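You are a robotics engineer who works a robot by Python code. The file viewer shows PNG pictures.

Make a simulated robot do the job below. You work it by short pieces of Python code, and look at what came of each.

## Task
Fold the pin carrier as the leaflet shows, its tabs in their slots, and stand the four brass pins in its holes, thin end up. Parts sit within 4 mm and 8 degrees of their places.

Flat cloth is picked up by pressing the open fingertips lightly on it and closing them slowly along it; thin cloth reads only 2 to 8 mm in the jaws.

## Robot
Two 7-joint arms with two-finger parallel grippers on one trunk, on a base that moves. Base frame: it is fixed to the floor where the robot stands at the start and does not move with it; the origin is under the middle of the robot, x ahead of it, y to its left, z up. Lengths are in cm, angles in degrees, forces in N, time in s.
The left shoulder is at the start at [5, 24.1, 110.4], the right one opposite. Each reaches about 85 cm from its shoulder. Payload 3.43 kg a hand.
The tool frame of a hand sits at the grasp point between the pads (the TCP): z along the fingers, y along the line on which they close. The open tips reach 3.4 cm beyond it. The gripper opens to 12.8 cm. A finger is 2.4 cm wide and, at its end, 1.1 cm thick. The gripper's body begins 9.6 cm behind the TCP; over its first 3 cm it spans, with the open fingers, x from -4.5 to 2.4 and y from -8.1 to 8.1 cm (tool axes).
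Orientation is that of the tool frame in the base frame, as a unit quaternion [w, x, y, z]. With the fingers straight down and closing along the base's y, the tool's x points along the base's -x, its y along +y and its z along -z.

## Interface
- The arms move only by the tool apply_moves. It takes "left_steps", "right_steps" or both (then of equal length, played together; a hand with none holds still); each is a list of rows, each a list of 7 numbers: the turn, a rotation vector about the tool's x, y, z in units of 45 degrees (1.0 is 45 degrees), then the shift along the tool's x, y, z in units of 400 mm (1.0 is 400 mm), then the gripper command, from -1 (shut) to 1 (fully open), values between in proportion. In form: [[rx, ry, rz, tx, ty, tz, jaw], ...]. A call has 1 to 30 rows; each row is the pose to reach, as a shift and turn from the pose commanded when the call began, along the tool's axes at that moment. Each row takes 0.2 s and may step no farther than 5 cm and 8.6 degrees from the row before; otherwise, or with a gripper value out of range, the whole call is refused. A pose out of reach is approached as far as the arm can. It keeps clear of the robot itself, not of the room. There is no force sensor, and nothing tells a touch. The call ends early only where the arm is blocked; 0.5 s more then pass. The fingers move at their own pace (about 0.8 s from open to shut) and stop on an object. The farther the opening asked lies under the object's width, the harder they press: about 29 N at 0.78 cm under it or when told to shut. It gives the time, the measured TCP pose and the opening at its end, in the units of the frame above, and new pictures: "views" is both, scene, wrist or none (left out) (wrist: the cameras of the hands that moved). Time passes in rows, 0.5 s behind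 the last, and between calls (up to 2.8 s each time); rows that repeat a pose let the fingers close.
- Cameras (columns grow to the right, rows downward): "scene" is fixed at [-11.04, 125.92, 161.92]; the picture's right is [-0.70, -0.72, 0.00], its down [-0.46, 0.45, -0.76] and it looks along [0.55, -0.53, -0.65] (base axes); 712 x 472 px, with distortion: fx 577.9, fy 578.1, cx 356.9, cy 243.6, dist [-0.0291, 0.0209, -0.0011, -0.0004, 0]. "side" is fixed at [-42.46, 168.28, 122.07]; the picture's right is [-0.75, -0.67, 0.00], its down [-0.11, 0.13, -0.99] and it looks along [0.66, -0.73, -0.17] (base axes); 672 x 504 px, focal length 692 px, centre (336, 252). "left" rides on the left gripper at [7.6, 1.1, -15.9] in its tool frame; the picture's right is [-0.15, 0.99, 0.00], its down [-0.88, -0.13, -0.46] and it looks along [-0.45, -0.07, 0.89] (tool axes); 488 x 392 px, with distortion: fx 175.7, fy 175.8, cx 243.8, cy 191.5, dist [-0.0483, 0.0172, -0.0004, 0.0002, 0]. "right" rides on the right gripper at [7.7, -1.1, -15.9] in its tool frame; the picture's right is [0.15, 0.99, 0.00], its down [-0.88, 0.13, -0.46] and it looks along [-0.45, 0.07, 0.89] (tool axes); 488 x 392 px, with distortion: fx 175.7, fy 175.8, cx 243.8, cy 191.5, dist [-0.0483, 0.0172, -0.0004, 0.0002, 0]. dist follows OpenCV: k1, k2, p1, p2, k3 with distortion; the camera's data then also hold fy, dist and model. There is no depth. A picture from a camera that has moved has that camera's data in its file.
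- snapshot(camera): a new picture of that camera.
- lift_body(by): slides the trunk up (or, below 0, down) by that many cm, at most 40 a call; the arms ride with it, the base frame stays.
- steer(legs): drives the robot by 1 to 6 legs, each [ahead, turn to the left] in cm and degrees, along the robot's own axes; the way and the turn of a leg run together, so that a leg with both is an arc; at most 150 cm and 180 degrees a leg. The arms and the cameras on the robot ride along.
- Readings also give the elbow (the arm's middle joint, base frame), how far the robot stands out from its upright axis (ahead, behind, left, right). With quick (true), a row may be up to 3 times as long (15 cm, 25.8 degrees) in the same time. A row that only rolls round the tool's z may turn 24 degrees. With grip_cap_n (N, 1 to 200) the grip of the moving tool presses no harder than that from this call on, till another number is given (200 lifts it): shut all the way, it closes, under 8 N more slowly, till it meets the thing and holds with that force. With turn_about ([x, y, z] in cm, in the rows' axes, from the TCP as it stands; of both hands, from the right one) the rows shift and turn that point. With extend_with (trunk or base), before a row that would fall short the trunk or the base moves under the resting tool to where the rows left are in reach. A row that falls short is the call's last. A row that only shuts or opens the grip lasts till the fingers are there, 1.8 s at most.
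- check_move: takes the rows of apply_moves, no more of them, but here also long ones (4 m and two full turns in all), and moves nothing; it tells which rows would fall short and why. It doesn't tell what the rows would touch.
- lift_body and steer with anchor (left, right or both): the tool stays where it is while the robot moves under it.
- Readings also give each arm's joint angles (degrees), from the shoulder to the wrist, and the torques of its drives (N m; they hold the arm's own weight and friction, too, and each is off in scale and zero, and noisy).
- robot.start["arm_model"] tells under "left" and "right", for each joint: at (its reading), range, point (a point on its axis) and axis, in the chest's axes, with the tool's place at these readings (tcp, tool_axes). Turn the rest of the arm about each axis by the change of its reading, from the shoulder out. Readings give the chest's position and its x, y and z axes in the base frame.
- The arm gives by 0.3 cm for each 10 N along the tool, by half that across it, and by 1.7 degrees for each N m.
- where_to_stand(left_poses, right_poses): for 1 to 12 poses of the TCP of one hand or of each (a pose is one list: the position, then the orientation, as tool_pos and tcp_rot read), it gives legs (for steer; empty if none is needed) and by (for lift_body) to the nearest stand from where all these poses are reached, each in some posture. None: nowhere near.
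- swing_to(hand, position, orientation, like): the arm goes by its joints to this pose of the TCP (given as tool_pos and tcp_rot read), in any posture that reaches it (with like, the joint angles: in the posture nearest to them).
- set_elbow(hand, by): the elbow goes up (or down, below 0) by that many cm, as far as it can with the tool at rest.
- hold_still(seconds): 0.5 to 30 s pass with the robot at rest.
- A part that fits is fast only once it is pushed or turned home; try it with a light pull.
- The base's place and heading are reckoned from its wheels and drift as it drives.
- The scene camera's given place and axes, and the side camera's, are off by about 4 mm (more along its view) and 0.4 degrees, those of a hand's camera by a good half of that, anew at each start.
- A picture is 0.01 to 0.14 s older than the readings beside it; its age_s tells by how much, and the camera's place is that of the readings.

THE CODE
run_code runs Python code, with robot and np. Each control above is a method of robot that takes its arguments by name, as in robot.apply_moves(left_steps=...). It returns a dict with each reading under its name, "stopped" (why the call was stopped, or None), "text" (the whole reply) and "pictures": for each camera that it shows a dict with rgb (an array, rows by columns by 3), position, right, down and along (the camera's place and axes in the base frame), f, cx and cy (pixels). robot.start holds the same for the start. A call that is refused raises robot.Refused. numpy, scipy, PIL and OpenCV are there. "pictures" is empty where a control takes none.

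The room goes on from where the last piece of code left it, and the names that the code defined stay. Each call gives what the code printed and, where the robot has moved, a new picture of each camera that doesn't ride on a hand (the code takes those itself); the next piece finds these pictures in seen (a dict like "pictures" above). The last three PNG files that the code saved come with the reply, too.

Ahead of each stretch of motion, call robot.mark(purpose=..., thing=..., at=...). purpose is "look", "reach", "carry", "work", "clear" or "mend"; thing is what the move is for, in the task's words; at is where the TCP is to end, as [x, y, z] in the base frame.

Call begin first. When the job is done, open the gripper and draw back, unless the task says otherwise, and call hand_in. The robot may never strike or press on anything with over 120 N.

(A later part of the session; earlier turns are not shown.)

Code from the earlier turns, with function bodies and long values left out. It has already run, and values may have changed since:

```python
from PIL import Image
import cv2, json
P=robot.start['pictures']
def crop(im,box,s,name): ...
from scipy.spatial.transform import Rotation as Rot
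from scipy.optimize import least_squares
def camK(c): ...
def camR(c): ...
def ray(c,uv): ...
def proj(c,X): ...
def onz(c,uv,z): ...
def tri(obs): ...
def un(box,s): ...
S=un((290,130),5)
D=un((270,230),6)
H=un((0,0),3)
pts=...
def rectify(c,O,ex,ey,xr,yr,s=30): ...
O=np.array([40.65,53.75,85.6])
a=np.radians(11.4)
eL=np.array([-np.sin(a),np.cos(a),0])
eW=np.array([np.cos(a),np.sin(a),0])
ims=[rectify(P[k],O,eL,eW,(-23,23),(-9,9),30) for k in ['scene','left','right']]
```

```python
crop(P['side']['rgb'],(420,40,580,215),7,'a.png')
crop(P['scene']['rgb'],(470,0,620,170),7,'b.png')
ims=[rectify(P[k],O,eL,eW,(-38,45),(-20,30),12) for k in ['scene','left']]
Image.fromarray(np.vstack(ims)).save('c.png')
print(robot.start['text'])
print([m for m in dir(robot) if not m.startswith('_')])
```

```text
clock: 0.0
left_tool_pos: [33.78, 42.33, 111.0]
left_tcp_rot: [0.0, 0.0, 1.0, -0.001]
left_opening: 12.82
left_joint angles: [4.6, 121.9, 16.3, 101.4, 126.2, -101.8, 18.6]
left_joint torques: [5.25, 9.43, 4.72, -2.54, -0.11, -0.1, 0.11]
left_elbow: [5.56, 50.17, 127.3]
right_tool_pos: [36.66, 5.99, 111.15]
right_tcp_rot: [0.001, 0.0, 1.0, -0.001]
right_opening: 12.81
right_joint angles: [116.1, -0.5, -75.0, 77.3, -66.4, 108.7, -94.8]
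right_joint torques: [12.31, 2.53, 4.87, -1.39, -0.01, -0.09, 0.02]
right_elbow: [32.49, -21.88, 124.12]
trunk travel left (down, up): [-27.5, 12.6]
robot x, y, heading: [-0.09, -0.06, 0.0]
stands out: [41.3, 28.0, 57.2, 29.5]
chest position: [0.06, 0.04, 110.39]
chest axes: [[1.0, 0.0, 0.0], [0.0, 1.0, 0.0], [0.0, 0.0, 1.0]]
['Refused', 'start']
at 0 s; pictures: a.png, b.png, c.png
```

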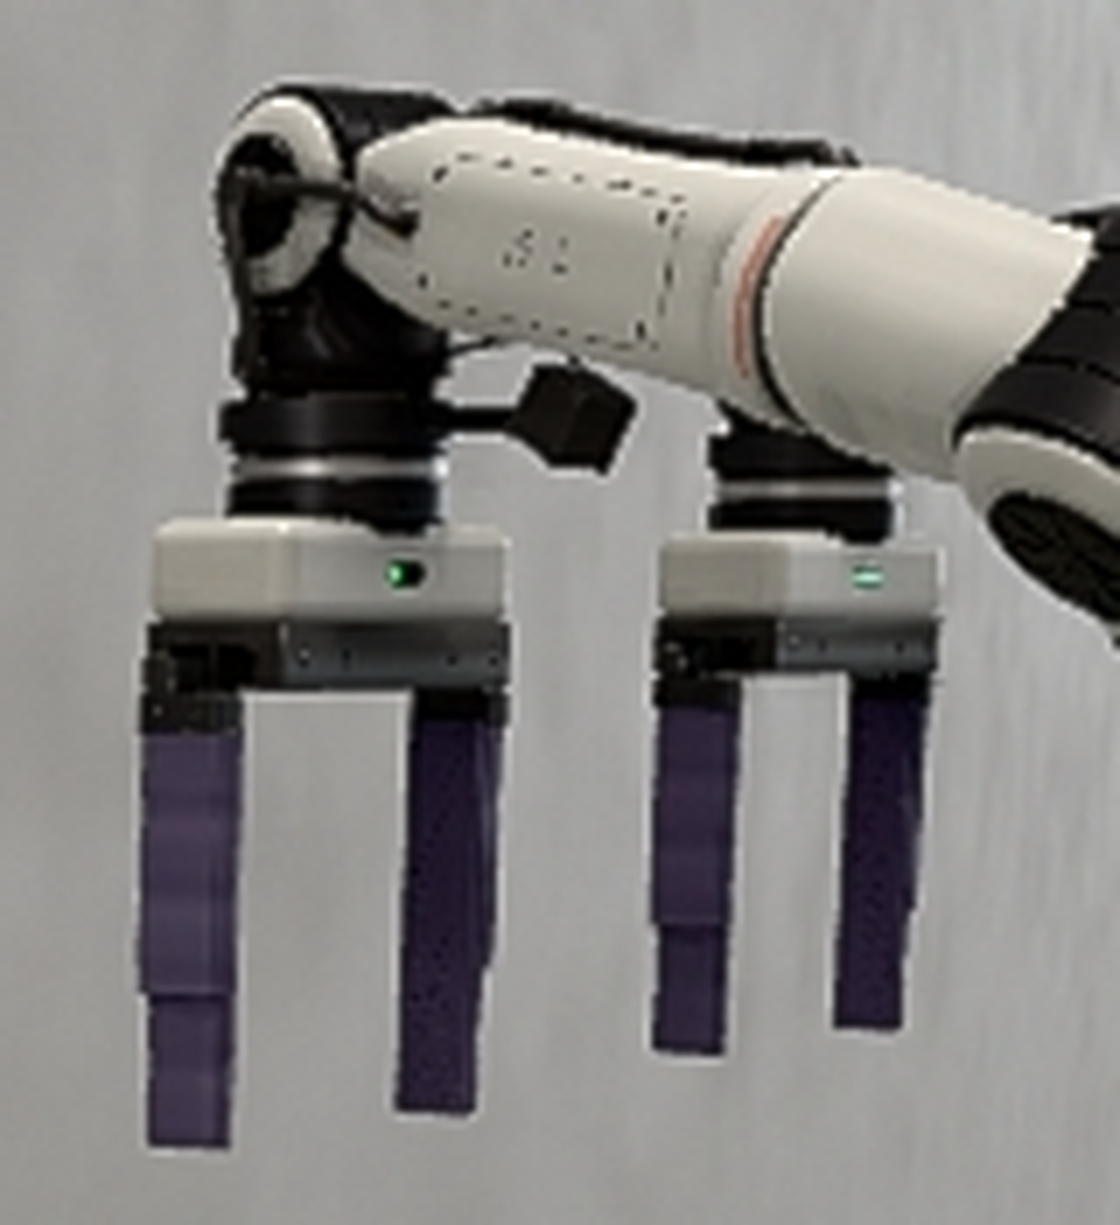

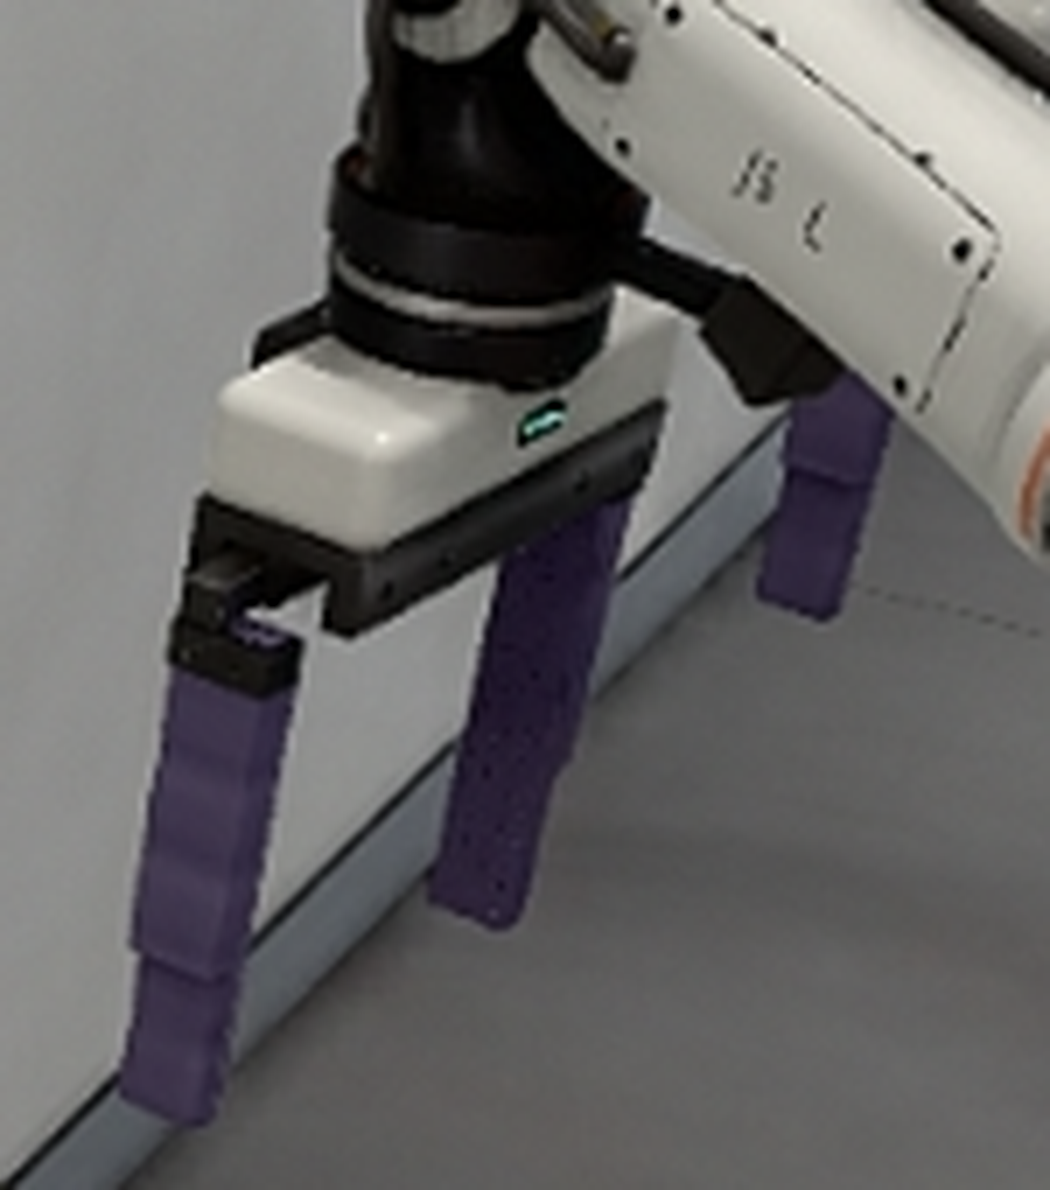

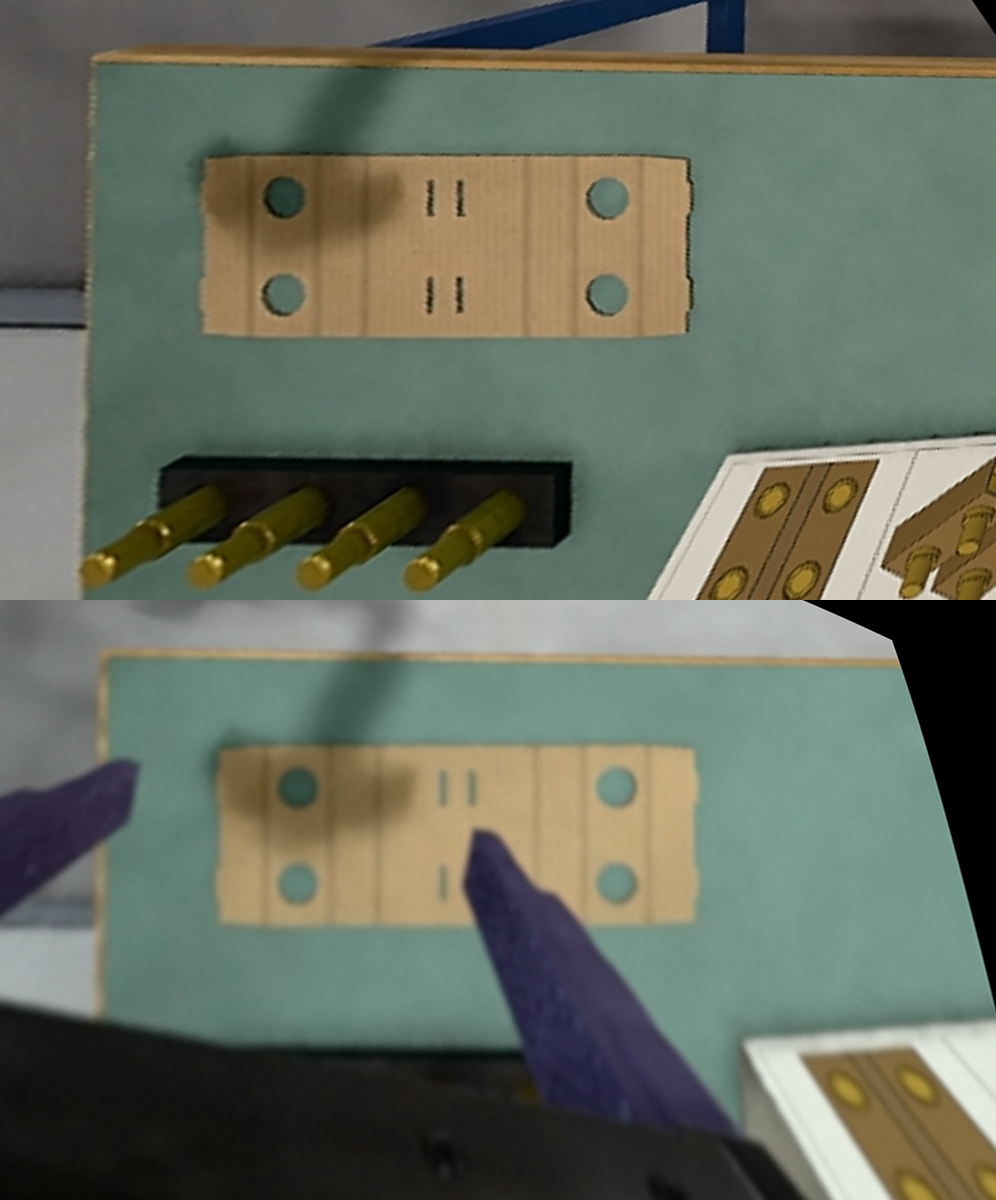

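```python
import copy
def R2W(X,Y,x0=-23,y0=-9,s=30): return O+(x0+X/s)*eL+(y0+Y/s)*eW
# features read off the rectified pictures: (u-name, sign, w-name, sign)
feat={'scene':{('h',-1,'h',-1):(261,163),('h',-1,'h',1):(258,406),('h',1,'h',-1):(1068,164),('h',1,'h',1):(1067,406),
 ('s',-1,'h',-1):(626,164),('s',1,'h',-1):(700,164),('s',-1,'h',1):(624,407),('s',1,'h',1):(699,407),
 ('c1',-1,'e',-1):(468,60),('c1',1,'e',-1):(866,61),('c1',-1,'e',1):(461,512),('c1',1,'e',1):(863,513),
 ('c2',-1,'e',-1):(345,60),('c2',1,'e',-1):(989,61),('c2',-1,'e',1):(341,512),('c2',1,'e',1):(986,513),
 ('c3',-1,'e',-1):(178,60),('c3',1,'e',-1):(1152,61),('c3',-1,'e',1):(174,511),('c3',1,'e',1):(1149,513)},
'left':{('h',-1,'h',-1):(294,138),('h',-1,'h',1):(294,380),('h',1,'h',-1):(1091,137),('h',1,'h',1):(1092,378),
 ('s',-1,'h',-1):(657,139),('s',1,'h',-1):(730,139),('s',-1,'h',1):(657,378),
 ('c1',-1,'e',-1):(497,33),('c1',1,'e',-1):(888,32),('c1',-1,'e',1):(495,484),
 ('c2',-1,'e',-1):(375,33),('c2',1,'e',-1):(1009,32),('c2',-1,'e',1):(374,484),
 ('c3',-1,'e',-1):(213,33),('c3',1,'e',-1):(1171,32),('c3',-1,'e',1):(211,484),('c3',1,'e',1):(1173,483)},
'right':{('h',-1,'h',-1):(290,140),('h',-1,'h',1):(290,377),('h',1,'h',1):(1079,378),
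 ('s',-1,'h',-1):(649,140),('s',1,'h',-1):(721,141),('s',-1,'h',1):(649,377),('s',1,'h',1):(720,378),
 ('c1',-1,'e',-1):(488,37),('c1',1,'e',-1):(878,36),('c1',-1,'e',1):(486,481),('c1',1,'e',1):(877,482),
 ('c2',-1,'e',-1):(369,37),('c2',1,'e',-1):(998,36),('c2',-1,'e',1):(368,481),('c2',1,'e',1):(997,482),
 ('c3',-1,'e',-1):(209,37),('c3',-1,'e',1):(208,480)}}
obs={k:{f:proj(P[k],R2W(*xy)) for f,xy in d.items()} for k,d in feat.items()}
D9=un((315,280),9)
obs['side']={('h',1,'h',1):D9(368,380),('h',1,'h',-1):D9(701,432),('h',-1,'h',1):D9(877,135),('h',-1,'h',-1):D9(1172,173)}
A7=un((420,40),7);B7=un((470,0),7)
Lp=np.array(robot.start['left_tool_pos']);Rp=np.array(robot.start['right_tool_pos'])
known={'side':[(Lp+[0,6.95,-3.4],A7(189,1146)),(Lp+[0,-6.95,-3.4],A7(436,1110)),(Rp+[0,6.95,-3.4],A7(688,1051)),(Rp+[0,-6.95,-3.4],A7(867,1026))],
 'scene':[(Lp+[0,6.95,-3.4],B7(168,1103)),(Lp+[0,-6.95,-3.4],B7(477,908)),(Rp+[0,6.95,-3.4],B7(799,600))]}
def adj(c,d):
    c2=dict(c);R=Rot.from_rotvec(np.radians(d[3:6])).as_matrix()
    c2['position']=c['position']+d[:3]
    for k in('right','down','along'): c2[k]=R@c[k]
    return c2
cams=['scene','side','left','right']
def res(p):
    cx,cy,z,a=p[:4];U=dict(zip(['h','s','c1','c2','c3'],p[4:9]));W=dict(zip(['h','e'],p[9:11]))
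    a=np.radians(a);l=np.array([-np.sin(a),np.cos(a),0]);w=np.array([np.cos(a),np.sin(a),0]);r=[]
    for i,k in enumerate(cams):
        d=p[11+6*i:17+6*i];c=adj(P[k],d)
        sg=(0.4,0.3) if i<2 else (0.15,0.2)
        r+=list(d[:3]/sg[0])+list(d[3:]/sg[1])
        for (un_,us,wn,ws),uv in obs[k].items():
            r+=list((proj(c,np.array([cx,cy,z])+l*us*U[un_]+w*ws*W[wn])-uv)/0.3)
        for X,uv in known.get(k,[]): r+=list((proj(c,X)-uv)/0.8)
    return np.array(r)
s=least_squares(res,np.r_[40.65,53.75,85.6,11.4,13.3,1.2,6.55,10.6,16,4,7.5,np.zeros(24)])
cov=np.linalg.inv(s.jac.T@s.jac)
print(s.x[:11],np.sqrt(np.diag(cov))[:11],s.cost,len(s.fun));print(s.x[11:].reshape(4,6))
DC={k:s.x[11+6*i:17+6*i] for i,k in enumerate(cams)}
PC={k:adj(P[k],DC[k]) for k in cams}
for k,o in pts.items(): print(k,*tri([(PC[c],uv) for c,uv in o.items()]))
```

```text
[40.57 54.12 85.18 11.29 13.33  1.21  6.59 10.63 16.06  4.01  7.5 ] [0.1  0.11 0.1  0.1  0.04 0.02 0.03 0.03 0.04 0.02 0.02] 21.00689195950553 154
[[-0.26  0.26 -0.14  0.29  0.31  0.13]
 [-0.06 -0.01 -0.08  0.1   0.05 -0.08]
 [ 0.26  0.21 -0.28  0.18  0.01 -0.12]
 [ 0.02 -0.01  0.04  0.07 -0.04 -0.05]]
c_far_L [43.68 75.05 85.1 ] [array([-0.3, -0.4]), array([-0.2, -0.1]), array([-0.2, -0.5])]
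c_near_L [29.55 72.17 85.17] [array([ 0.1, -0.1]), array([-0.3,  0. ]), array([-0.1, -0.2])]
c_far_R [51.63 36.1  85.13] [array([-1.1,  0.2]), array([1.2, 0.2]), array([-0.2,  0.1]), array([0.2, 0.3])]
c_near_R [37.39 33.29 85.18] [array([-0.2,  0.1]), array([-0.1, -0.2]), array([-0.3, -0.6]), array([-0.1,  0.4])]
h_far_L [41.82 67.95 85.17] [array([0.2, 0.3]), array([0.2, 0.2]), array([0. , 0.3]), array([0.2, 0.2])]
h_near_L [33.97 66.35 85.14] [array([0.2, 0.3]), array([0.3, 0.1]), array([-0. ,  0.3]), array([0.2, 0.2])]
h_far_R [47.06 41.82 85.16] [array([0.1, 0.2]), array([ 0.2, -0.2]), array([ 0.2, -0.1]), array([-0.2,  0.2])]
h_near_R [39.21 40.23 85.16] [array([0. , 0.2]), array([0.6, 0.2]), array([0.1, 0.4]), array([0.2, 0.2])]
pin1 [59.83 64.28 92.62] [array([0.2, 0.3]), array([0.1, 0.2]), array([0.1, 0.4])]
pin2 [61.25 56.41 92.63] [array([0.2, 0. ]), array([-0. ,  0.3]), array([0.1, 0.3])]
pin3 [62.76 48.57 92.68] [array([-0., -0.]), array([0., 0.])]
pin4 [64.08 40.86 92.78] [array([-0., -0.]), array([0., 0.])]
tablecorner [31.42 21.19 84.17] [array([1.7, 1.6]), array([-1.6,  0.4]), array([1.6, 2.1])]
at 0 s; pictures: none, as the robot has not moved
```

```python
AM=robot.start['arm_model']
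def fk(side,q,full=False):
    m=AM[side];R=np.eye(3);t=np.zeros(3);pts_=[];ax=[]
    for i in range(7):
        p=np.array(m['point'][i]);a=np.array(m['axis'][i]);a=a/np.linalg.norm(a)
        pts_.append(R@p+t);ax.append(R@a)
        Ri=Rot.from_rotvec(a*np.radians(q[i]-m['at'][i])).as_matrix()
        t=t+R@(p-Ri@p);R=R@Ri
    p=R@np.array(m['tcp'])+t;Rt=R@np.array(m['tool_axes']).T
    return (p,Rt,np.array(pts_),np.array(ax)) if full else (p,Rt)
def ik(side,p,R,q0,it=100,center=0.0):
    lo,hi=np.array(AM[side]['range']).T;q=np.array(q0,float)
    for _ in range(it):
        pp,RR,pt,ax=fk(side,q,True)
        e=np.r_[(p-pp)/30,Rot.from_matrix(R@RR.T).as_rotvec()]
        J=np.vstack([np.cross(ax,pp-pt).T/30,ax.T])
        Jp=J.T@np.linalg.inv(J@J.T+1e-4*np.eye(6))
        dq=Jp@e
        x=(q-(lo+hi)/2)/((hi-lo)/2)
        g=-center*np.sign(x)*np.abs(x)**5
        dq+=(np.eye(7)-Jp@J)@g
        dq*=min(1,0.3/max(1e-9,np.abs(dq).max()))
        q=np.clip(q+np.degrees(dq),lo+1,hi-1)
        if center==0 and np.abs(e).max()<1e-4:break
    pp,RR=fk(side,q)
    return q,np.linalg.norm(p-pp)+np.degrees(Rot.from_matrix(R@RR.T).magnitude())
def Rhor(sgn,phi,ew=np.array([1.,0,0]),el=np.array([0,1.,0])):
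    # hand along the crease; sgn=+1 left flap. camera starts toward the middle and ends on top
    x=-sgn*el;z=ew;R0=np.array([x,np.cross(z,x),z]).T
    return Rot.from_rotvec(ew*sgn*np.radians(phi)).as_matrix()@R0
def chain(a1,a2,a3,g=2.05,L=(6.59,4.04,5.42)):
    t1,t2,t3=np.radians([a1,a1+a2,a1+a2+a3]);d=lambda t:np.array([np.cos(t),np.sin(t)])
    return np.array([L[0],0])+L[1]*d(t1)+L[2]*d(t2)+g*d(t3)
path=[(0,0,0),(10,15,30),(20,30,60),(30,45,90),(45,65,100),(60,80,100),(90,70,95),(90,90,90)]
rng=np.random.default_rng(0)
Dist=50;zc=110.4
for side,sgn in(('left',1),):
    sols=[]
    u,z=chain(*path[0]);p=np.array([Dist-0.5-3.4,sgn*u,85+z-zc])
    lo,hi=np.array(AM[side]['range']).T
    for t in range(30):
        q,e=ik(side,p,Rhor(sgn,0),rng.uniform(lo,hi),60,0.2)
        if e<0.3 and not any(np.abs(q-s_).max()<25 for s_ in sols): sols.append(q)
    for q in sols:
        print('---')
        for a in path:
            u,z=chain(*a);p=np.array([Dist-3.9,sgn*u,85+z-zc])
            q,e=ik(side,p,Rhor(sgn,sum(a)),q,30,0.1)
            print(a,np.round(q),round(e,1),fk(side,q,True)[2][3])
```

```text
---
(0, 0, 0) [ -28.  -18.   -3.  126. -147.   10. -140.] 0.0 [ -7.33  14.6  -26.89]
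(10, 15, 30) [ -28.  -21.   -8.  133. -163.   17. -171.] 13.3 [ -6.77  12.94 -26.49]
(20, 30, 60) [ -21.  -10.  -26.  143. -163.   49. -171.] 84.2 [ -4.44  18.02 -28.96]
(30, 45, 90) [ 110.   -9. -146.  132. -160.  114.  -92.] 8.5 [34.15 18.02  8.85]
(45, 65, 100) [ 112.  -20. -146.  126. -150.  112. -131.] 5.5 [32.22 12.36  9.27]
(60, 80, 100) [ 109.  -22. -146.  120. -148.  111. -162.] 4.5 [32.3  11.46  7.75]
(90, 70, 95) [ 108.  -22. -146.  115. -144.  110. -171.] 15.9 [32.48 11.46  7.09]
(90, 90, 90) [ 106.  -22. -146.  112. -140.  108. -171.] 32.8 [32.71 11.46  6.12]
---
(0, 0, 0) [-27.  -7.  -9. 126. -29. -10. 109.] 0.0 [ -7.37  20.1  -28.22]
(10, 15, 30) [-20.  10. -23. 133. -51. -32.  83.] 0.0 [ -3.55  28.86 -29.49]
(20, 30, 60) [ -5.  21. -40. 134. -55. -54.  37.] 0.0 [  4.03  33.91 -29.47]
(30, 45, 90) [  6.  21. -53. 131. -58. -66. -14.] 0.0 [  9.18  33.86 -29.2 ]
(45, 65, 100) [ 11.  17. -60. 126. -61. -71. -56.] 0.0 [ 11.7   31.67 -29.38]
(60, 80, 100) [ 12.  14. -63. 120. -64. -72. -83.] 0.0 [ 12.22  30.07 -29.62]
(90, 70, 95) [ 12.  10. -65. 115. -67. -72. -96.] 0.0 [ 12.24  27.92 -29.97]
(90, 90, 90) [  12.   12.  -66.  113.  -68.  -71. -107.] 0.0 [ 12.    28.57 -29.94]
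---
(0, 0, 0) [  45.   49. -102.  126.  -53.  -88. -164.] 0.0 [ 20.11  46.39 -15.52]
(10, 15, 30) [ 100.   13. -146.  134.   -9. -114. -171.] 21.0 [35.31 29.89  3.6 ]
(20, 30, 60) [ 125.  -22. -146.  136.   37. -103. -171.] 41.9 [29.25 11.46 14.74]
(30, 45, 90) [ 121.  -22. -146.  122.   58. -104. -171.] 98.4 [30.17 11.46 13.1 ]
(45, 65, 100) [  47.  -22. -146.    3.   53. -113. -171.] 201.5 [ 24.56  11.46 -20.56]
(60, 80, 100) [ -19.  -22.  -20.    3.  163.  -59. -171.] 243.2 [ -2.33  11.88 -27.6 ]
(90, 70, 95) [ 169.   29.   11.    3.  147. -114. -165.] 247.6 [ 8.2  39.56 26.76]
(90, 90, 90) [ 169.  -22.  -52.    3.   83.  -97. -171.] 111.4 [ 9.17 11.04 27.87]
---
(0, 0, 0) [-17.  24. -29. 126. 113.  38. -14.] 0.0 [ -1.6   35.88 -27.98]
(10, 15, 30) [ -5.  33. -41. 133. 123.  55. -74.] 0.0 [  4.39  39.89 -26.76]
(20, 30, 60) [  12.   34.  -57.  134.  126.   71. -130.] 0.0 [ 11.52  40.01 -25.88]
(30, 45, 90) [  46.   33.  -91.  131.  135.   96. -170.] 0.0 [ 24.42  39.5  -18.74]
(45, 65, 100) [  85.   12. -127.  126.  163.  114. -171.] 14.7 [35.45 28.84 -3.95]
(60, 80, 100) [  94.    0. -135.  126.  163.  114. -171.] 46.1 [36.03 22.79  0.72]
(90, 70, 95) [  98.   -6. -137.  127.  163.  114. -171.] 63.5 [35.55 19.25  2.86]
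(90, 90, 90) [ 103.  -11. -141.  129.  163.  114. -171.] 76.5 [34.81 16.95  5.04]
---
(0, 0, 0) [ -2.  40. -49. 126. 115.  57.  -3.] 0.0 [  5.59  42.95 -24.7 ]
(10, 15, 30) [  6.  41. -53. 133. 124.  65. -66.] 0.0 [  8.69  43.13 -24.29]
(20, 30, 60) [  17.   36.  -63.  134.  127.   75. -127.] 0.0 [ 13.54  41.1  -24.57]
(30, 45, 90) [  46.   33.  -92.  131.  135.   97. -170.] 0.0 [ 24.5   39.5  -18.65]
(45, 65, 100) [  85.   12. -127.  126.  163.  114. -171.] 14.7 [35.45 28.84 -3.95]
(60, 80, 100) [  94.    0. -135.  126.  163.  114. -171.] 46.1 [36.03 22.79  0.72]
(90, 70, 95) [  98.   -6. -137.  127.  163.  114. -171.] 63.5 [35.55 19.25  2.86]
(90, 90, 90) [ 103.  -11. -141.  129.  163.  114. -171.] 76.5 [34.81 16.95  5.04]
at 0 s; pictures: none, as the robot has not moved
```

```python
def q2R(q): return Rot.from_quat([q[1],q[2],q[3],q[0]]).as_matrix()
def R2q(R):
    x,y,z,w=Rot.from_matrix(R).as_quat(); return [float(w),float(x),float(y),float(z)]
def row(p0,R0,p,R,jaw):
    return [float(v) for v in np.r_[Rot.from_matrix(R0.T@R).as_rotvec()/np.radians(45),R0.T@(np.array(p)-p0)/40,jaw]]
def jaw(cm): return float(np.clip(cm/12.8*2-1,-1,1))
st=robot.start
p0=np.array(st['left_tool_pos']);R0=q2R(st['left_tcp_rot'])
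for Dist in (40,43,46,49):
    u,z=chain(90,90,90)
    r=robot.check_move(left_steps=[row(p0,R0,[Dist-3.9,u,85+z],Rhor(1,270),1)])
    print(Dist,r['text'])
```

```text
40 left hand would fall short: row 1 (row 1: joint 4 at its end (1 is at the shoulder); short by 23.5 cm and 89.0 degrees; no clear posture reaches the last pose from here; it does with the base -10.0 cm ahead and 0.0 to the left; with extend_with the robot looks for a place from which the rows are in reach)
43 left hand would fall short: row 1 (row 1: joint 4 at its end (1 is at the shoulder); short by 22.4 cm and 84.0 degrees; the last pose is in reach with the trunk moved by 5.0 cm; with extend_with the robot looks for a place from which the rows are in reach)
46 left hand would fall short: row 1 (row 1: joint 4 at its end (1 is at the shoulder); short by 21.0 cm and 78.0 degrees; another posture of the arm reaches the last pose; with extend_with the robot looks for a place from which the rows are in reach)
49 left hand would fall short: row 1 (row 1: joint 4 at its end (1 is at the shoulder); short by 19.0 cm and 71.0 degrees; another posture of the arm reaches the last pose; with extend_with the robot looks for a place from which the rows are in reach)
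at 0 s; pictures: scene, side
```

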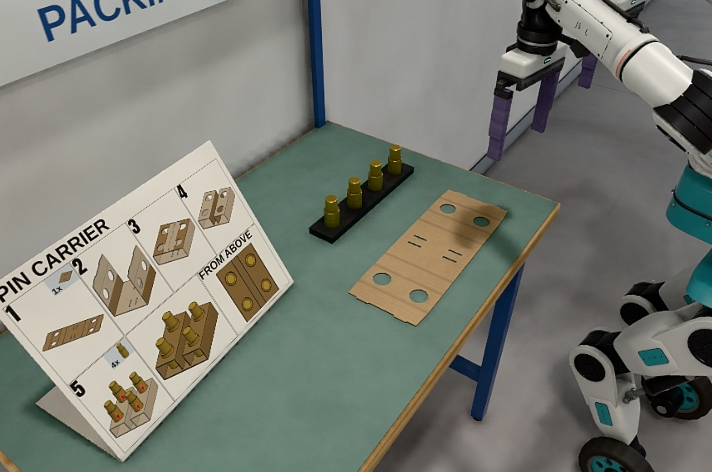

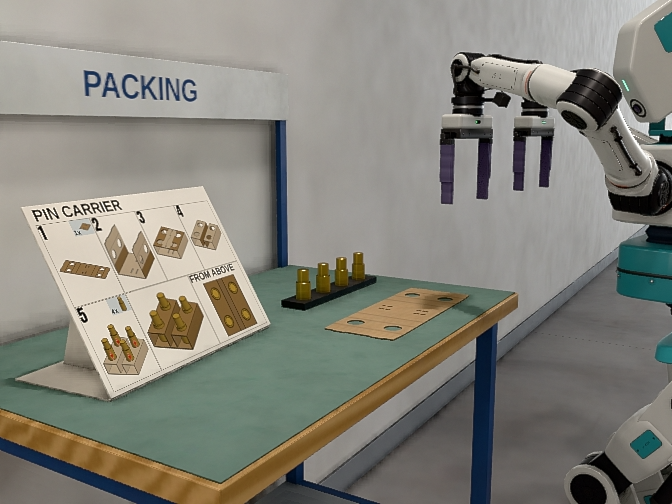

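```python
O=np.array([40.57,54.12,85.18]);a=np.radians(11.29)
eL=np.array([-np.sin(a),np.cos(a),0]);eW=np.array([np.cos(a),np.sin(a),0]);eZ=np.array([0,0,1.])
ims=[rectify(PC[k],O-[0,0,.3],eL,eW,(-35,35),(-19,-6),20) for k in ['scene','left','right','side']]
Image.fromarray(np.vstack(ims)).save('a.png')
print('leg',onz(PC['scene'],np.array([477,418.]),0), 'wheel',onz(PC['scene'],np.array([600,455.]),10))
def Rhold(sgn,tau=20,ew=np.array([1.,0,0]),el=np.array([0,1.,0])):
    # sgn=+1: holds while the left flap is folded (right hand); camera on the upper side
    t=np.radians(tau);z=sgn*el*np.sin(t)-eZ*np.cos(t);x=sgn*el*np.cos(t)+eZ*np.sin(t)
    return np.array([x,np.cross(z,x),z]).T
path=[(0,0,0),(8,15,5),(25,32,15),(55,40,40),(85,40,75),(102,42,106),(90,70,105),(74,105,100),(85,90,94),(90,90,90)]
Dist=48.5
for zc in (110.4,115):
    print('chest',zc)
    q=np.array([-22,5,-20,126,-50,-20,135.])
    for a_ in path:
        u,z=chain(*a_);q,e=ik('left',np.array([Dist-3.9,u,85+z-zc]),Rhor(1,sum(a_)),q,30,0.05)
        print(a_,np.round([u,z],1),np.round(q),round(e,1),fk('left',q,True)[2][3])
    q=np.array(AM['right']['at']);pS,RS=fk('right',q)
    for t in np.linspace(0,1,6):
        pE=np.array([Dist+15.3,-4,88.8-zc]);RE=Rhold(1)
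        R=RS@Rot.from_rotvec(t*Rot.from_matrix(RS.T@RE).as_rotvec()).as_matrix()
        q,e=ik('right',pS+(pE-pS)*t,R,q,30,0.05);print('R',np.round(q),round(e,1))
    q,e=ik('right',pE-[11.3,0,0],RE,q,30,0.05);print('R',np.round(q),round(e,1),fk('right',q,True)[2][3])
```

```text
leg [35.52 27.26  0.  ] wheel [ 0.8  18.07 10.  ]
chest 110.4
(0, 0, 0) [18.1  0. ] [-30.  -3. -11. 127. -49. -11. 130.] 0.0 [ -8.71  22.07 -27.81]
(8, 15, 5) [17.4  3.6] [-25.   8. -20. 133. -54. -27. 111.] 0.0 [ -6.29  27.94 -28.69]
(25, 32, 15) [13.8  8.2] [-11.  18. -37. 138. -55. -51.  70.] 0.0 [  1.08  32.63 -29.62]
(55, 40, 40) [ 7.  10.2] [  6.  14. -55. 133. -60. -69.   9.] 0.0 [  9.19  30.28 -30.16]
(85, 40, 75) [1.9 7.8] [ 14.  11. -67. 123. -63. -77. -48.] 0.0 [ 13.3   28.38 -29.63]
(102, 42, 106) [0.7 5.2] [ 17.  12. -72. 118. -64. -79. -91.] 0.0 [ 14.67  28.65 -29.17]
(90, 70, 105) [1.3 3.9] [  16.   13.  -71.  117.  -66.  -78. -104.] 0.0 [ 13.85  29.48 -29.29]
(74, 105, 100) [2.6 2. ] [  14.   16.  -71.  116.  -67.  -76. -114.] 0.0 [ 13.11  31.04 -29.18]
(85, 90, 94) [1.5 2.4] [  12.   13.  -69.  115.  -68.  -74. -107.] 0.0 [ 12.    29.36 -29.81]
(90, 90, 90) [1.2 2. ] [  11.   12.  -68.  114.  -70.  -73. -107.] 0.0 [ 11.41  28.89 -30.02]
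R [124.   1. -85.  77. -58. 102. -99.] 0.0
R [120.   5. -93.  76. -57.  94. -91.] 0.0
R [114.   8. -98.  71. -59.  89. -83.] 0.0
R [107.  10. -99.  63. -62.  85. -75.] 0.0
R [100.   9. -99.  51. -64.  82. -68.] 0.0
R [ 92.   3. -96.  29. -66.  80. -65.] 0.0
R [ 95.  25. -97.  81. -73.  70. -37.] 0.0 [ 33.79 -35.55   2.31]
chest 115
(0, 0, 0) [18.1  0. ] [-31. -12.  -5. 119. -51.   2. 128.] 0.0 [ -8.92  17.73 -27.03]
(8, 15, 5) [17.4  3.6] [-30.  -3. -12. 125. -61. -11. 113.] 0.0 [ -8.67  22.02 -27.82]
(25, 32, 15) [13.8  8.2] [-19.  12. -31. 131. -64. -37.  76.] 0.0 [ -3.42  29.65 -29.39]
(55, 40, 40) [ 7.  10.2] [ -4.  12. -50. 127. -67. -57.  15.] 0.0 [  3.93  29.27 -30.62]
(85, 40, 75) [1.9 7.8] [  4.  10. -61. 117. -71. -66. -42.] 0.0 [  8.35  27.86 -30.66]
(102, 42, 106) [0.7 5.2] [  8.  11. -66. 111. -72. -70. -85.] 0.0 [ 10.22  28.17 -30.35]
(90, 70, 105) [1.3 3.9] [  8.  13. -67. 110. -73. -70. -97.] 0.0 [ 10.12  29.05 -30.24]
(74, 105, 100) [2.6 2. ] [   8.   15.  -67.  109.  -74.  -69. -107.] 0.0 [  9.9   30.48 -30.01]
(85, 90, 94) [1.5 2.4] [  7.  13. -66. 108. -75. -68. -99.] 0.0 [  9.38  29.09 -30.35]
(90, 90, 90) [1.2 2. ] [  6.  12. -66. 107. -76. -68. -99.] 0.0 [  9.17  28.7  -30.44]
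R [124.   1. -85.  77. -58. 102. -99.] 0.0
R [119.   6. -94.  77. -58.  93. -90.] 0.0
R [112.   9. -98.  72. -61.  87. -82.] 0.0
R [ 104.   10. -100.   64.  -64.   82.  -74.] 0.0
R [ 96.   9. -99.  52. -67.  79. -68.] 0.0
R [ 87.   2. -95.  28. -68.  77. -67.] 0.0
R [ 90.  25. -97.  80. -77.  67. -38.] 0.0 [ 33.93 -35.44  -0.39]
at 0 s; pictures: a.png
```

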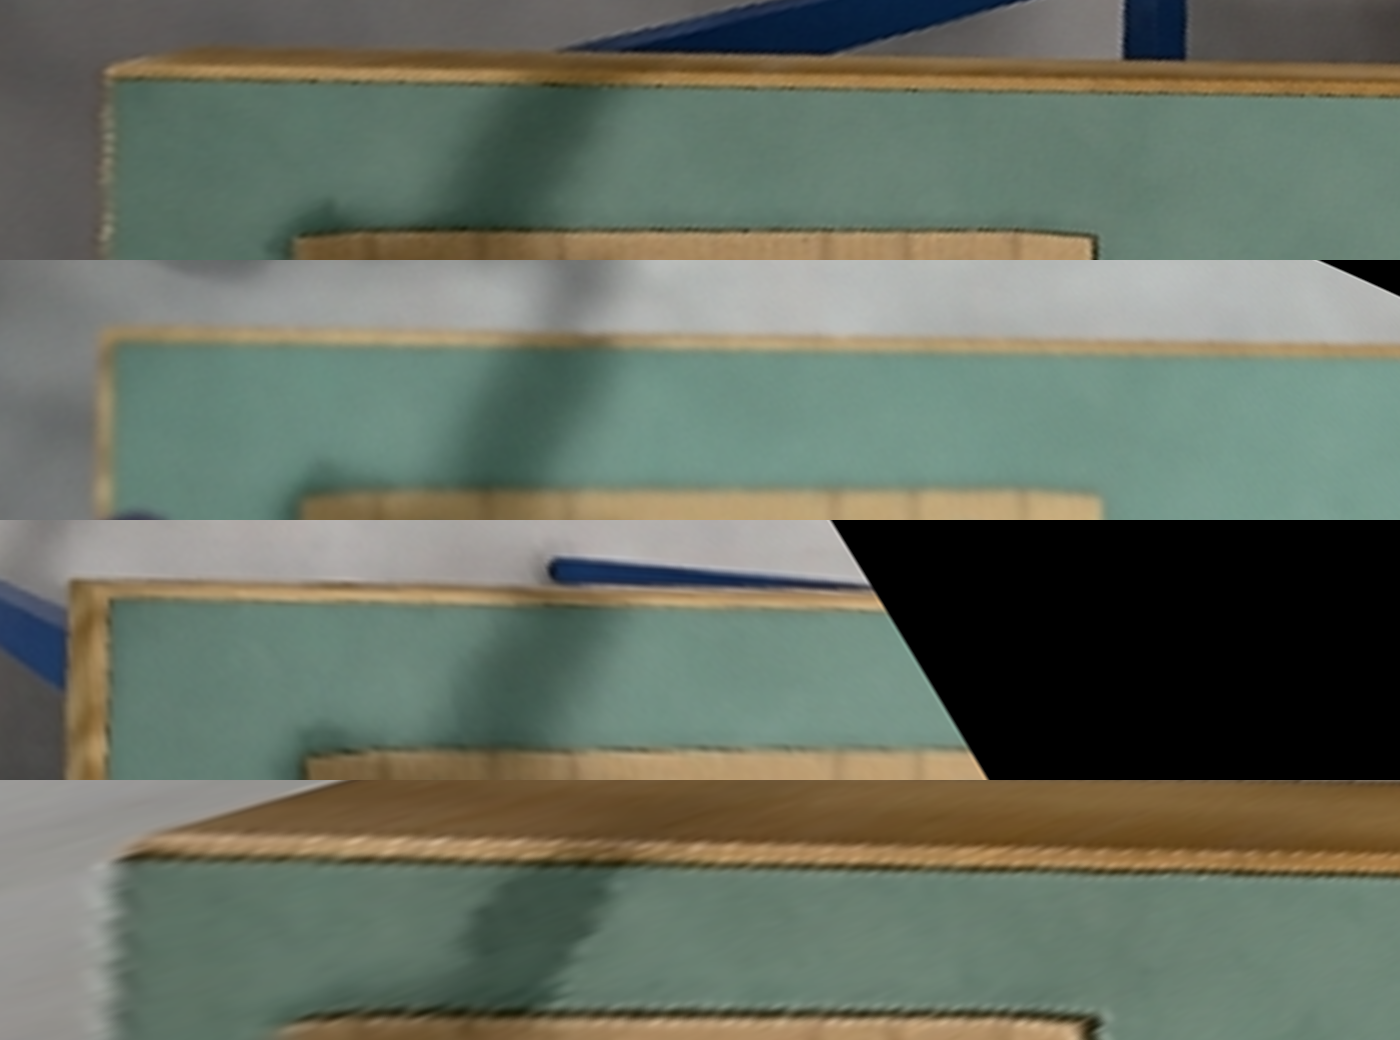

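```python
def drive(legs,s=(-0.09,-0.06,0)):
    x,y,h=s
    for d,t in legs:
        tr=np.radians(t);c=d*np.sinc(tr/2/np.pi)
        x+=c*np.cos(np.radians(h+t/2));y+=c*np.sin(np.radians(h+t/2));h+=t
    return np.array([x,y,h])
T=O-63.75*eW;tgt=np.array([T[0],T[1],11.3])
mk=lambda v:[[-8.,float(-v[0])],[float(-v[1]),0.],[-8.,float(v[0]+11.3)]]
v=least_squares(lambda v:(drive(mk(v))-tgt)[:2],[70,30]).x
legs=mk(v);print(legs,drive(legs),tgt)
robot.mark(purpose='reach',thing='pin carrier blank',at=[float(x) for x in O-4*eL+[0,0,3.6]])
r=robot.steer(legs=legs);print(r['text'])
```

```text
[[-8.0, -73.86815294906704], [-34.806553252718146, 0.0], [-8.0, 85.16815294906704]] [-21.95  41.64  11.3 ] [-21.95  41.64  11.3 ]
clock: 9.1
left_tool_pos: [3.76, 89.36, 111.04]
left_tcp_rot: [0.001, -0.088, 0.996, 0.0]
left_opening: 12.82
left_joint angles: [4.6, 121.8, 16.3, 101.4, 126.1, -101.7, 18.6]
left_joint torques: [4.93, 9.48, 4.85, -2.92, -0.06, -0.14, 0.09]
left_elbow: [-25.18, 91.98, 127.6]
right_tool_pos: [13.36, 53.92, 111.2]
right_tcp_rot: [0.0, -0.087, 0.996, 0.0]
right_opening: 12.81
right_joint angles: [116.1, -0.5, -75.0, 77.2, -66.5, 108.7, -94.8]
right_joint torques: [11.47, 2.71, 5.13, -1.51, 0.02, -0.16, -0.02]
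right_elbow: [13.74, 25.83, 124.69]
trunk travel left (down, up): [-27.5, 12.6]
robot x, y, heading: [-21.69, 41.5, 9.9]
stands out: [41.3, 28.0, 57.2, 29.5]
chest position: [-21.91, 41.64, 110.29]
chest axes: [[0.9844, 0.1759, -0.0001], [-0.1759, 0.9844, 0.0003], [0.0001, -0.0002, 1.0]]
at 9 s; pictures: scene, side
```

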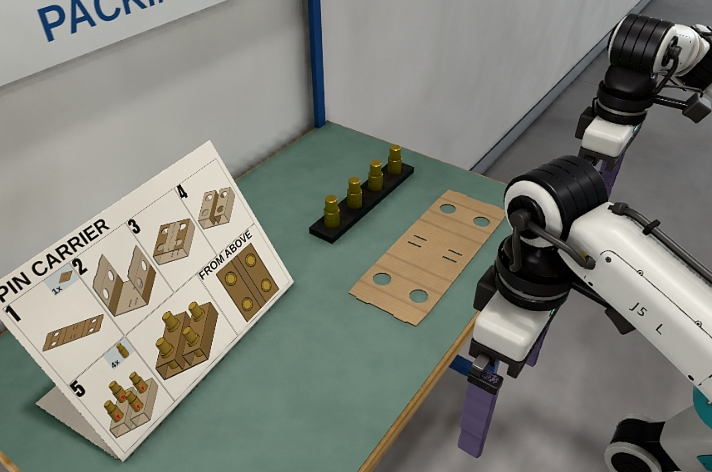

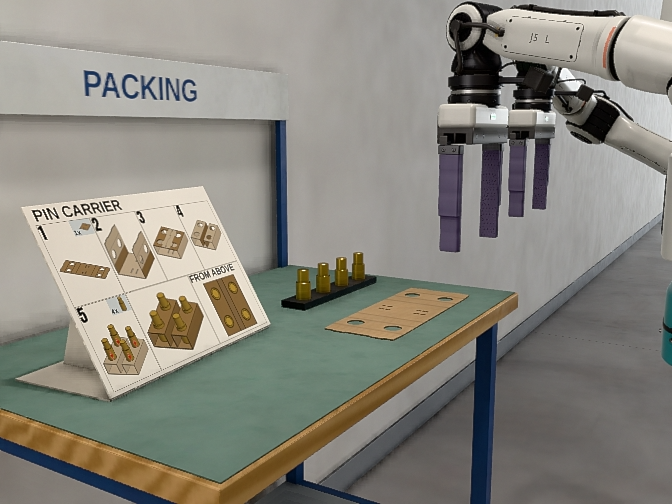

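```python
last=r
def snap(k):
    s=robot.snapshot(camera=k); return s['pictures'][k]
sR=robot.snapshot(camera='right');print(sR.keys());cR=sR['pictures']['right'];cL=snap('left')
print({a:b for a,b in cR.items() if a!='rgb'})
print({a:b for a,b in seen['scene'].items() if a!='rgb'})
Image.fromarray(np.hstack([cL['rgb'],cR['rgb']])).resize((1952,784),Image.LANCZOS).save('a.png')
ims=[rectify(c,O,eL,eW,(-35,25),(-18,9),20) for c in [cL,cR]]
Image.fromarray(np.vstack(ims)).save('b.png')
im=Image.fromarray(seen['side']['rgb'][100:270,420:580]).resize((1120,1190),Image.LANCZOS);im.save('c.png')
for k in('left','right'):
    p=np.array(r[k+'_tool_pos']);R=q2R(r[k+'_tcp_rot'])
    for s_ in(1,-1): print(k,(proj(adj(seen['side'],DC['side']),p+R@[0,s_*6.95,3.4])+.5-[420,100])*7)
```

```text
dict_keys(['stopped', 'text', 'taken', 'pictures'])
{'position': array([  5.89,  51.51, 127.2 ]), 'right': array([-0.32,  0.95, -0.  ]), 'down': array([0.84, 0.28, 0.46]), 'along': array([ 0.43,  0.14, -0.89]), 'f': 175.7, 'cx': 243.8, 'cy': 191.5, 'fy': 175.8, 'dist': array([-0.05,  0.02, -0.  ,  0.  ,  0.  ]), 'model': 'radial', 'age_s': 0.081}
{'position': array([-11.04, 125.92, 161.92]), 'right': array([-0.7 , -0.72,  0.  ]), 'down': array([-0.46,  0.45, -0.76]), 'along': array([ 0.55, -0.53, -0.65]), 'f': 577.9, 'cx': 356.9, 'cy': 243.6, 'fy': 578.1, 'dist': array([-0.03,  0.02, -0.  , -0.  ,  0.  ]), 'model': 'radial', 'age_s': 0.087}
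left [ 233.75 1048.97]
left [500.72 948.54]
right [686.84 813.16]
right [847.01 759.37]
at 9 s; pictures: a.png, b.png, c.png
```

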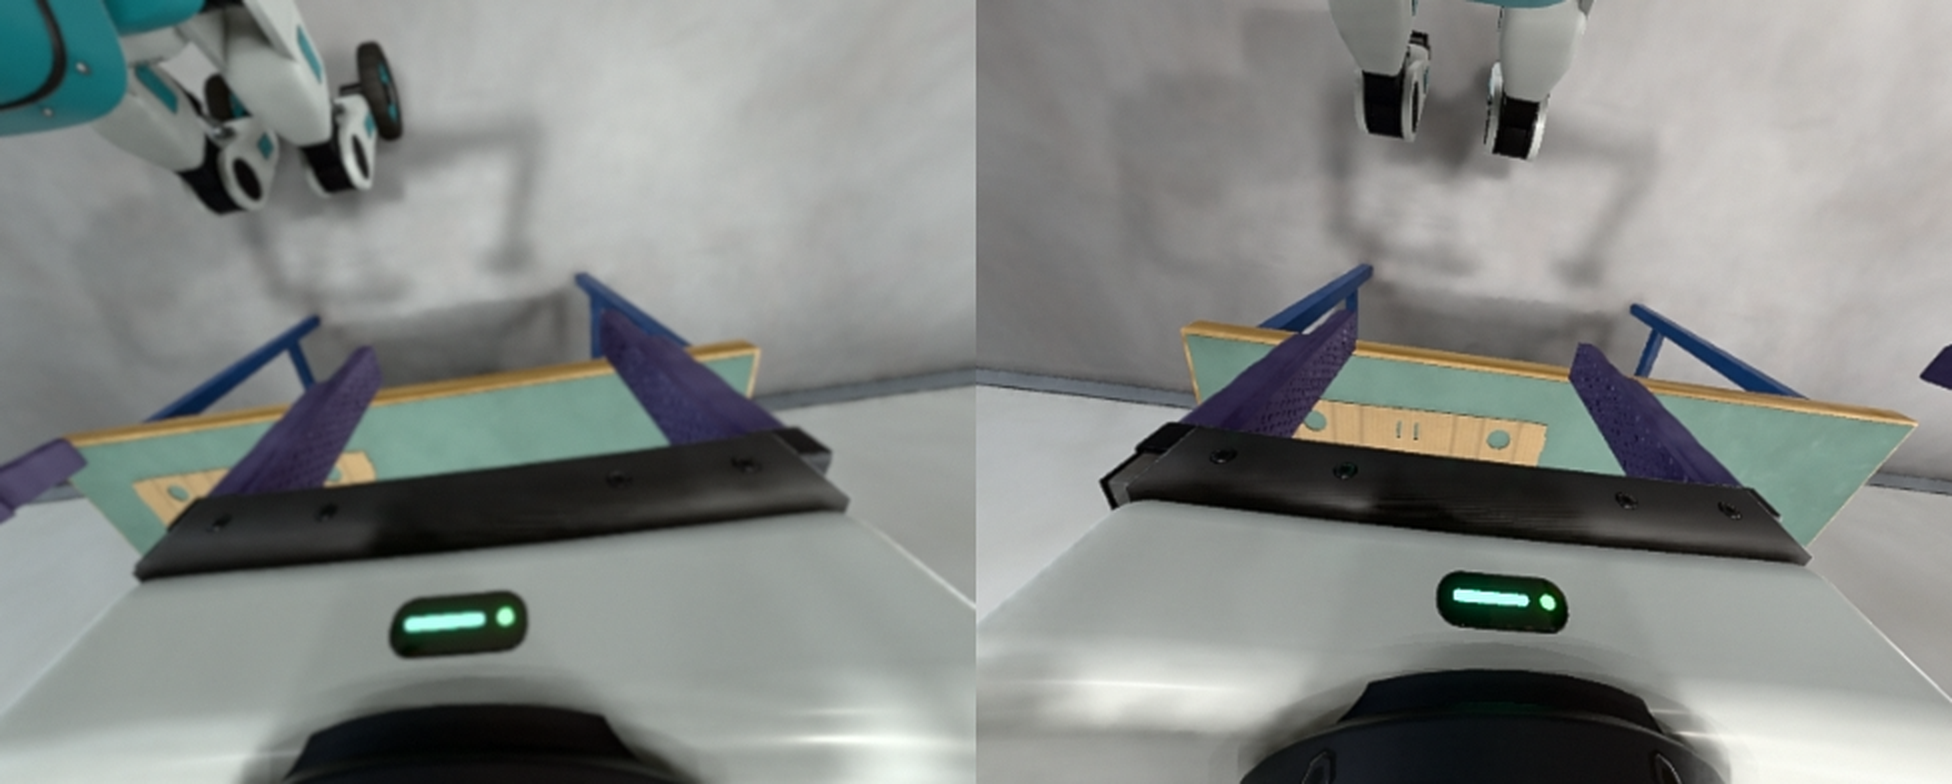

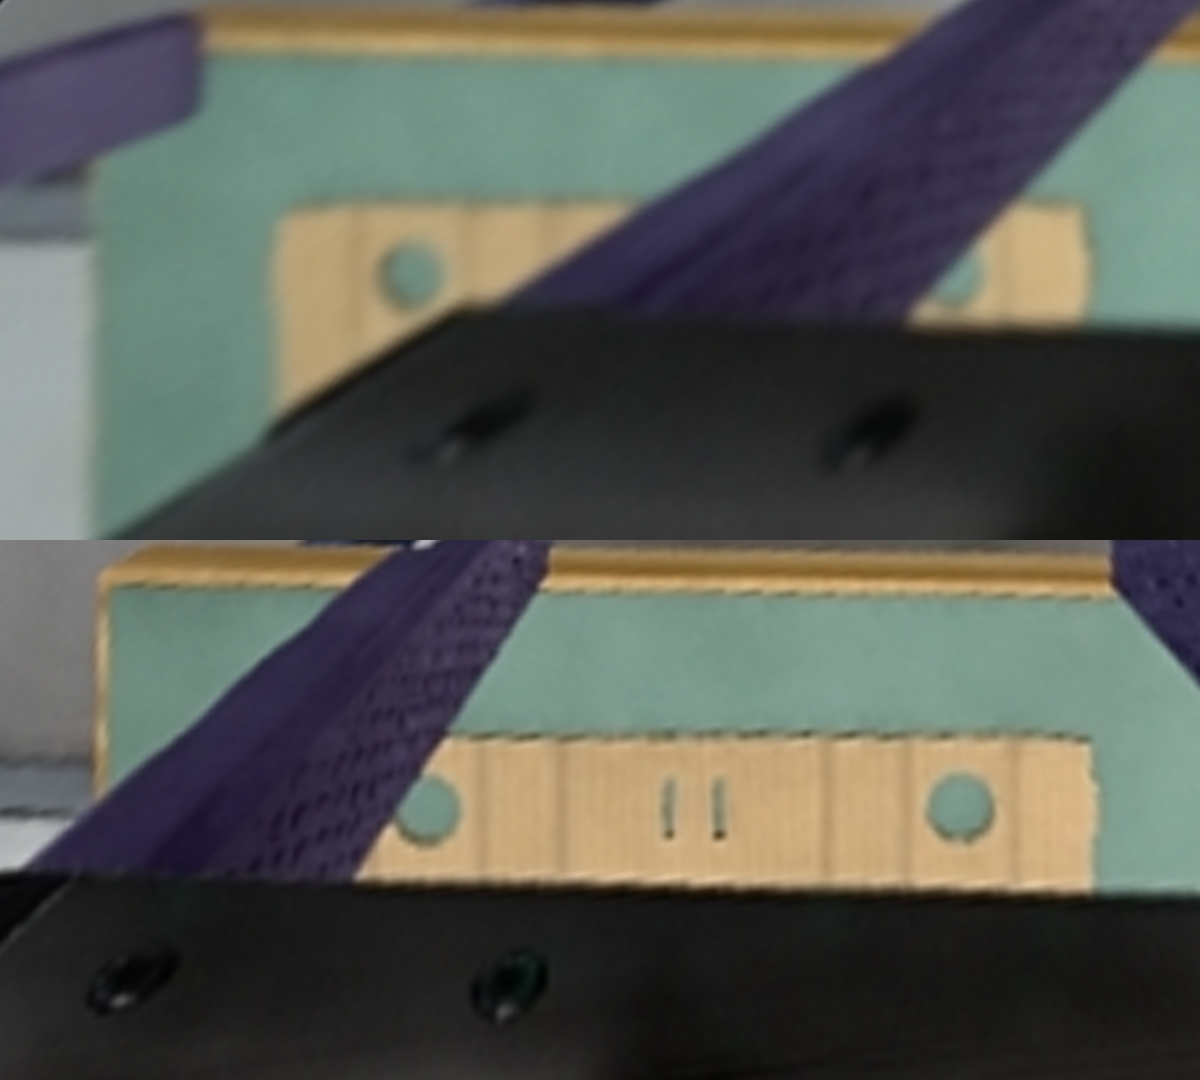

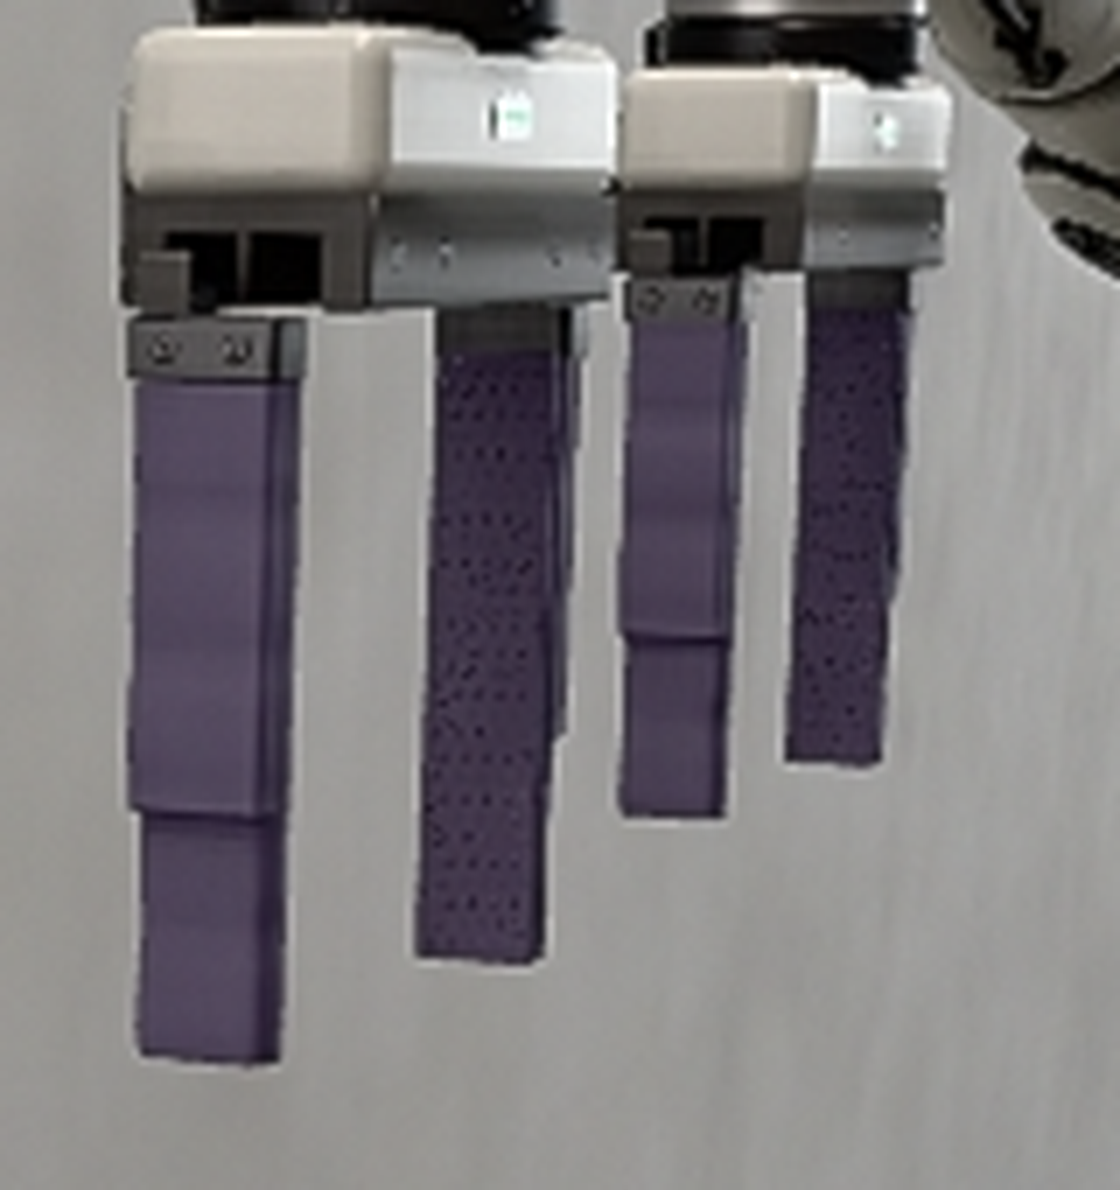

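```python
CMD={k:[np.array(r[k+'_tool_pos']),q2R(r[k+'_tcp_rot']),1.0] for k in('left','right')}
LOG=[]
def slerp(R0,R1,t): return R0@Rot.from_rotvec(t*Rot.from_matrix(R0.T@R1).as_rotvec()).as_matrix()
def ang(R0,R1): return np.degrees(Rot.from_matrix(R0.T@R1).magnitude())
def seg(a,b,dp=3.5,da=7.5,n=None,ease=False):
    n=n or max(1,int(np.ceil(max(np.linalg.norm(b[0]-a[0])/dp,ang(a[1],b[1])/da)*(1.15 if ease else 1))))
    ts=np.arange(1,n+1)/n
    if ease: ts=0.7*ts+0.3*(3*ts**2-2*ts**3)
    return [[a[0]+(b[0]-a[0])*t,slerp(a[1],b[1],t),a[2]+(b[2]-a[2])*t] for t in ts]
def rows(k,poses): return [row(CMD[k][0],CMD[k][1],*p) for p in poses]
def report(r,ks=('left','right')):
    for k in ks:
        p=np.array(r[k+'_tool_pos']);R=q2R(r[k+'_tcp_rot']);d=p-CMD[k][0]
        print(k,'pos',p,'err(u,w,z)',np.array([d@eL,d@eW,d[2]]),'rot err',np.degrees(Rot.from_matrix(R@CMD[k][1].T).as_rotvec())@np.array([eL,eW,eZ]).T,'open',r[k+'_opening'],'\n   q',r[k+'_joint angles'],'tq',r[k+'_joint torques'])
    print('t',r['clock'],'stopped',r['stopped'],'chest',r['chest position'])
def go(left=None,right=None,views=None,quiet=False,**kw):
    global last
    d={k:v for k,v in(('left',left),('right',right)) if v}
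    n=max(len(v) for v in d.values())
    d={k:v+[v[-1]]*(n-len(v)) for k,v in d.items()}
    for i in range(0,n,30):
        a={k+'_steps':rows(k,v[i:i+30]) for k,v in d.items()}
        if views and i+30>=n: a['views']=views
        r=robot.apply_moves(**a,**kw);last=r;LOG.append(r)
        for k,v in d.items(): CMD[k]=list(v[i:i+30][-1])
        if r['stopped']:
            print('STOPPED',r['text']);break
    if not quiet: report(r)
    return r
def chk(left=None,right=None):
    d={k:v for k,v in(('left',left),('right',right)) if v}
    print(robot.check_move(**{k+'_steps':rows(k,v) for k,v in d.items()})['text'])
def fl(p): return [round(float(x),2) for x in p]
RH=Rhold(1,20,eW,eL)
pHold=O-4.2*eL-0.4*eW+[0,0,3.6]
over=[pHold+[0,0,4.5],RH,jaw(7)]
ps=seg(CMD['right'],over,ease=True)
chk(right=ps+[[pHold,RH,jaw(7)],[pHold-11.2*eW,RH,jaw(7)]])
print(len(ps))
```

```text
every row is in reach
14
at 9 s; pictures: scene, side
```

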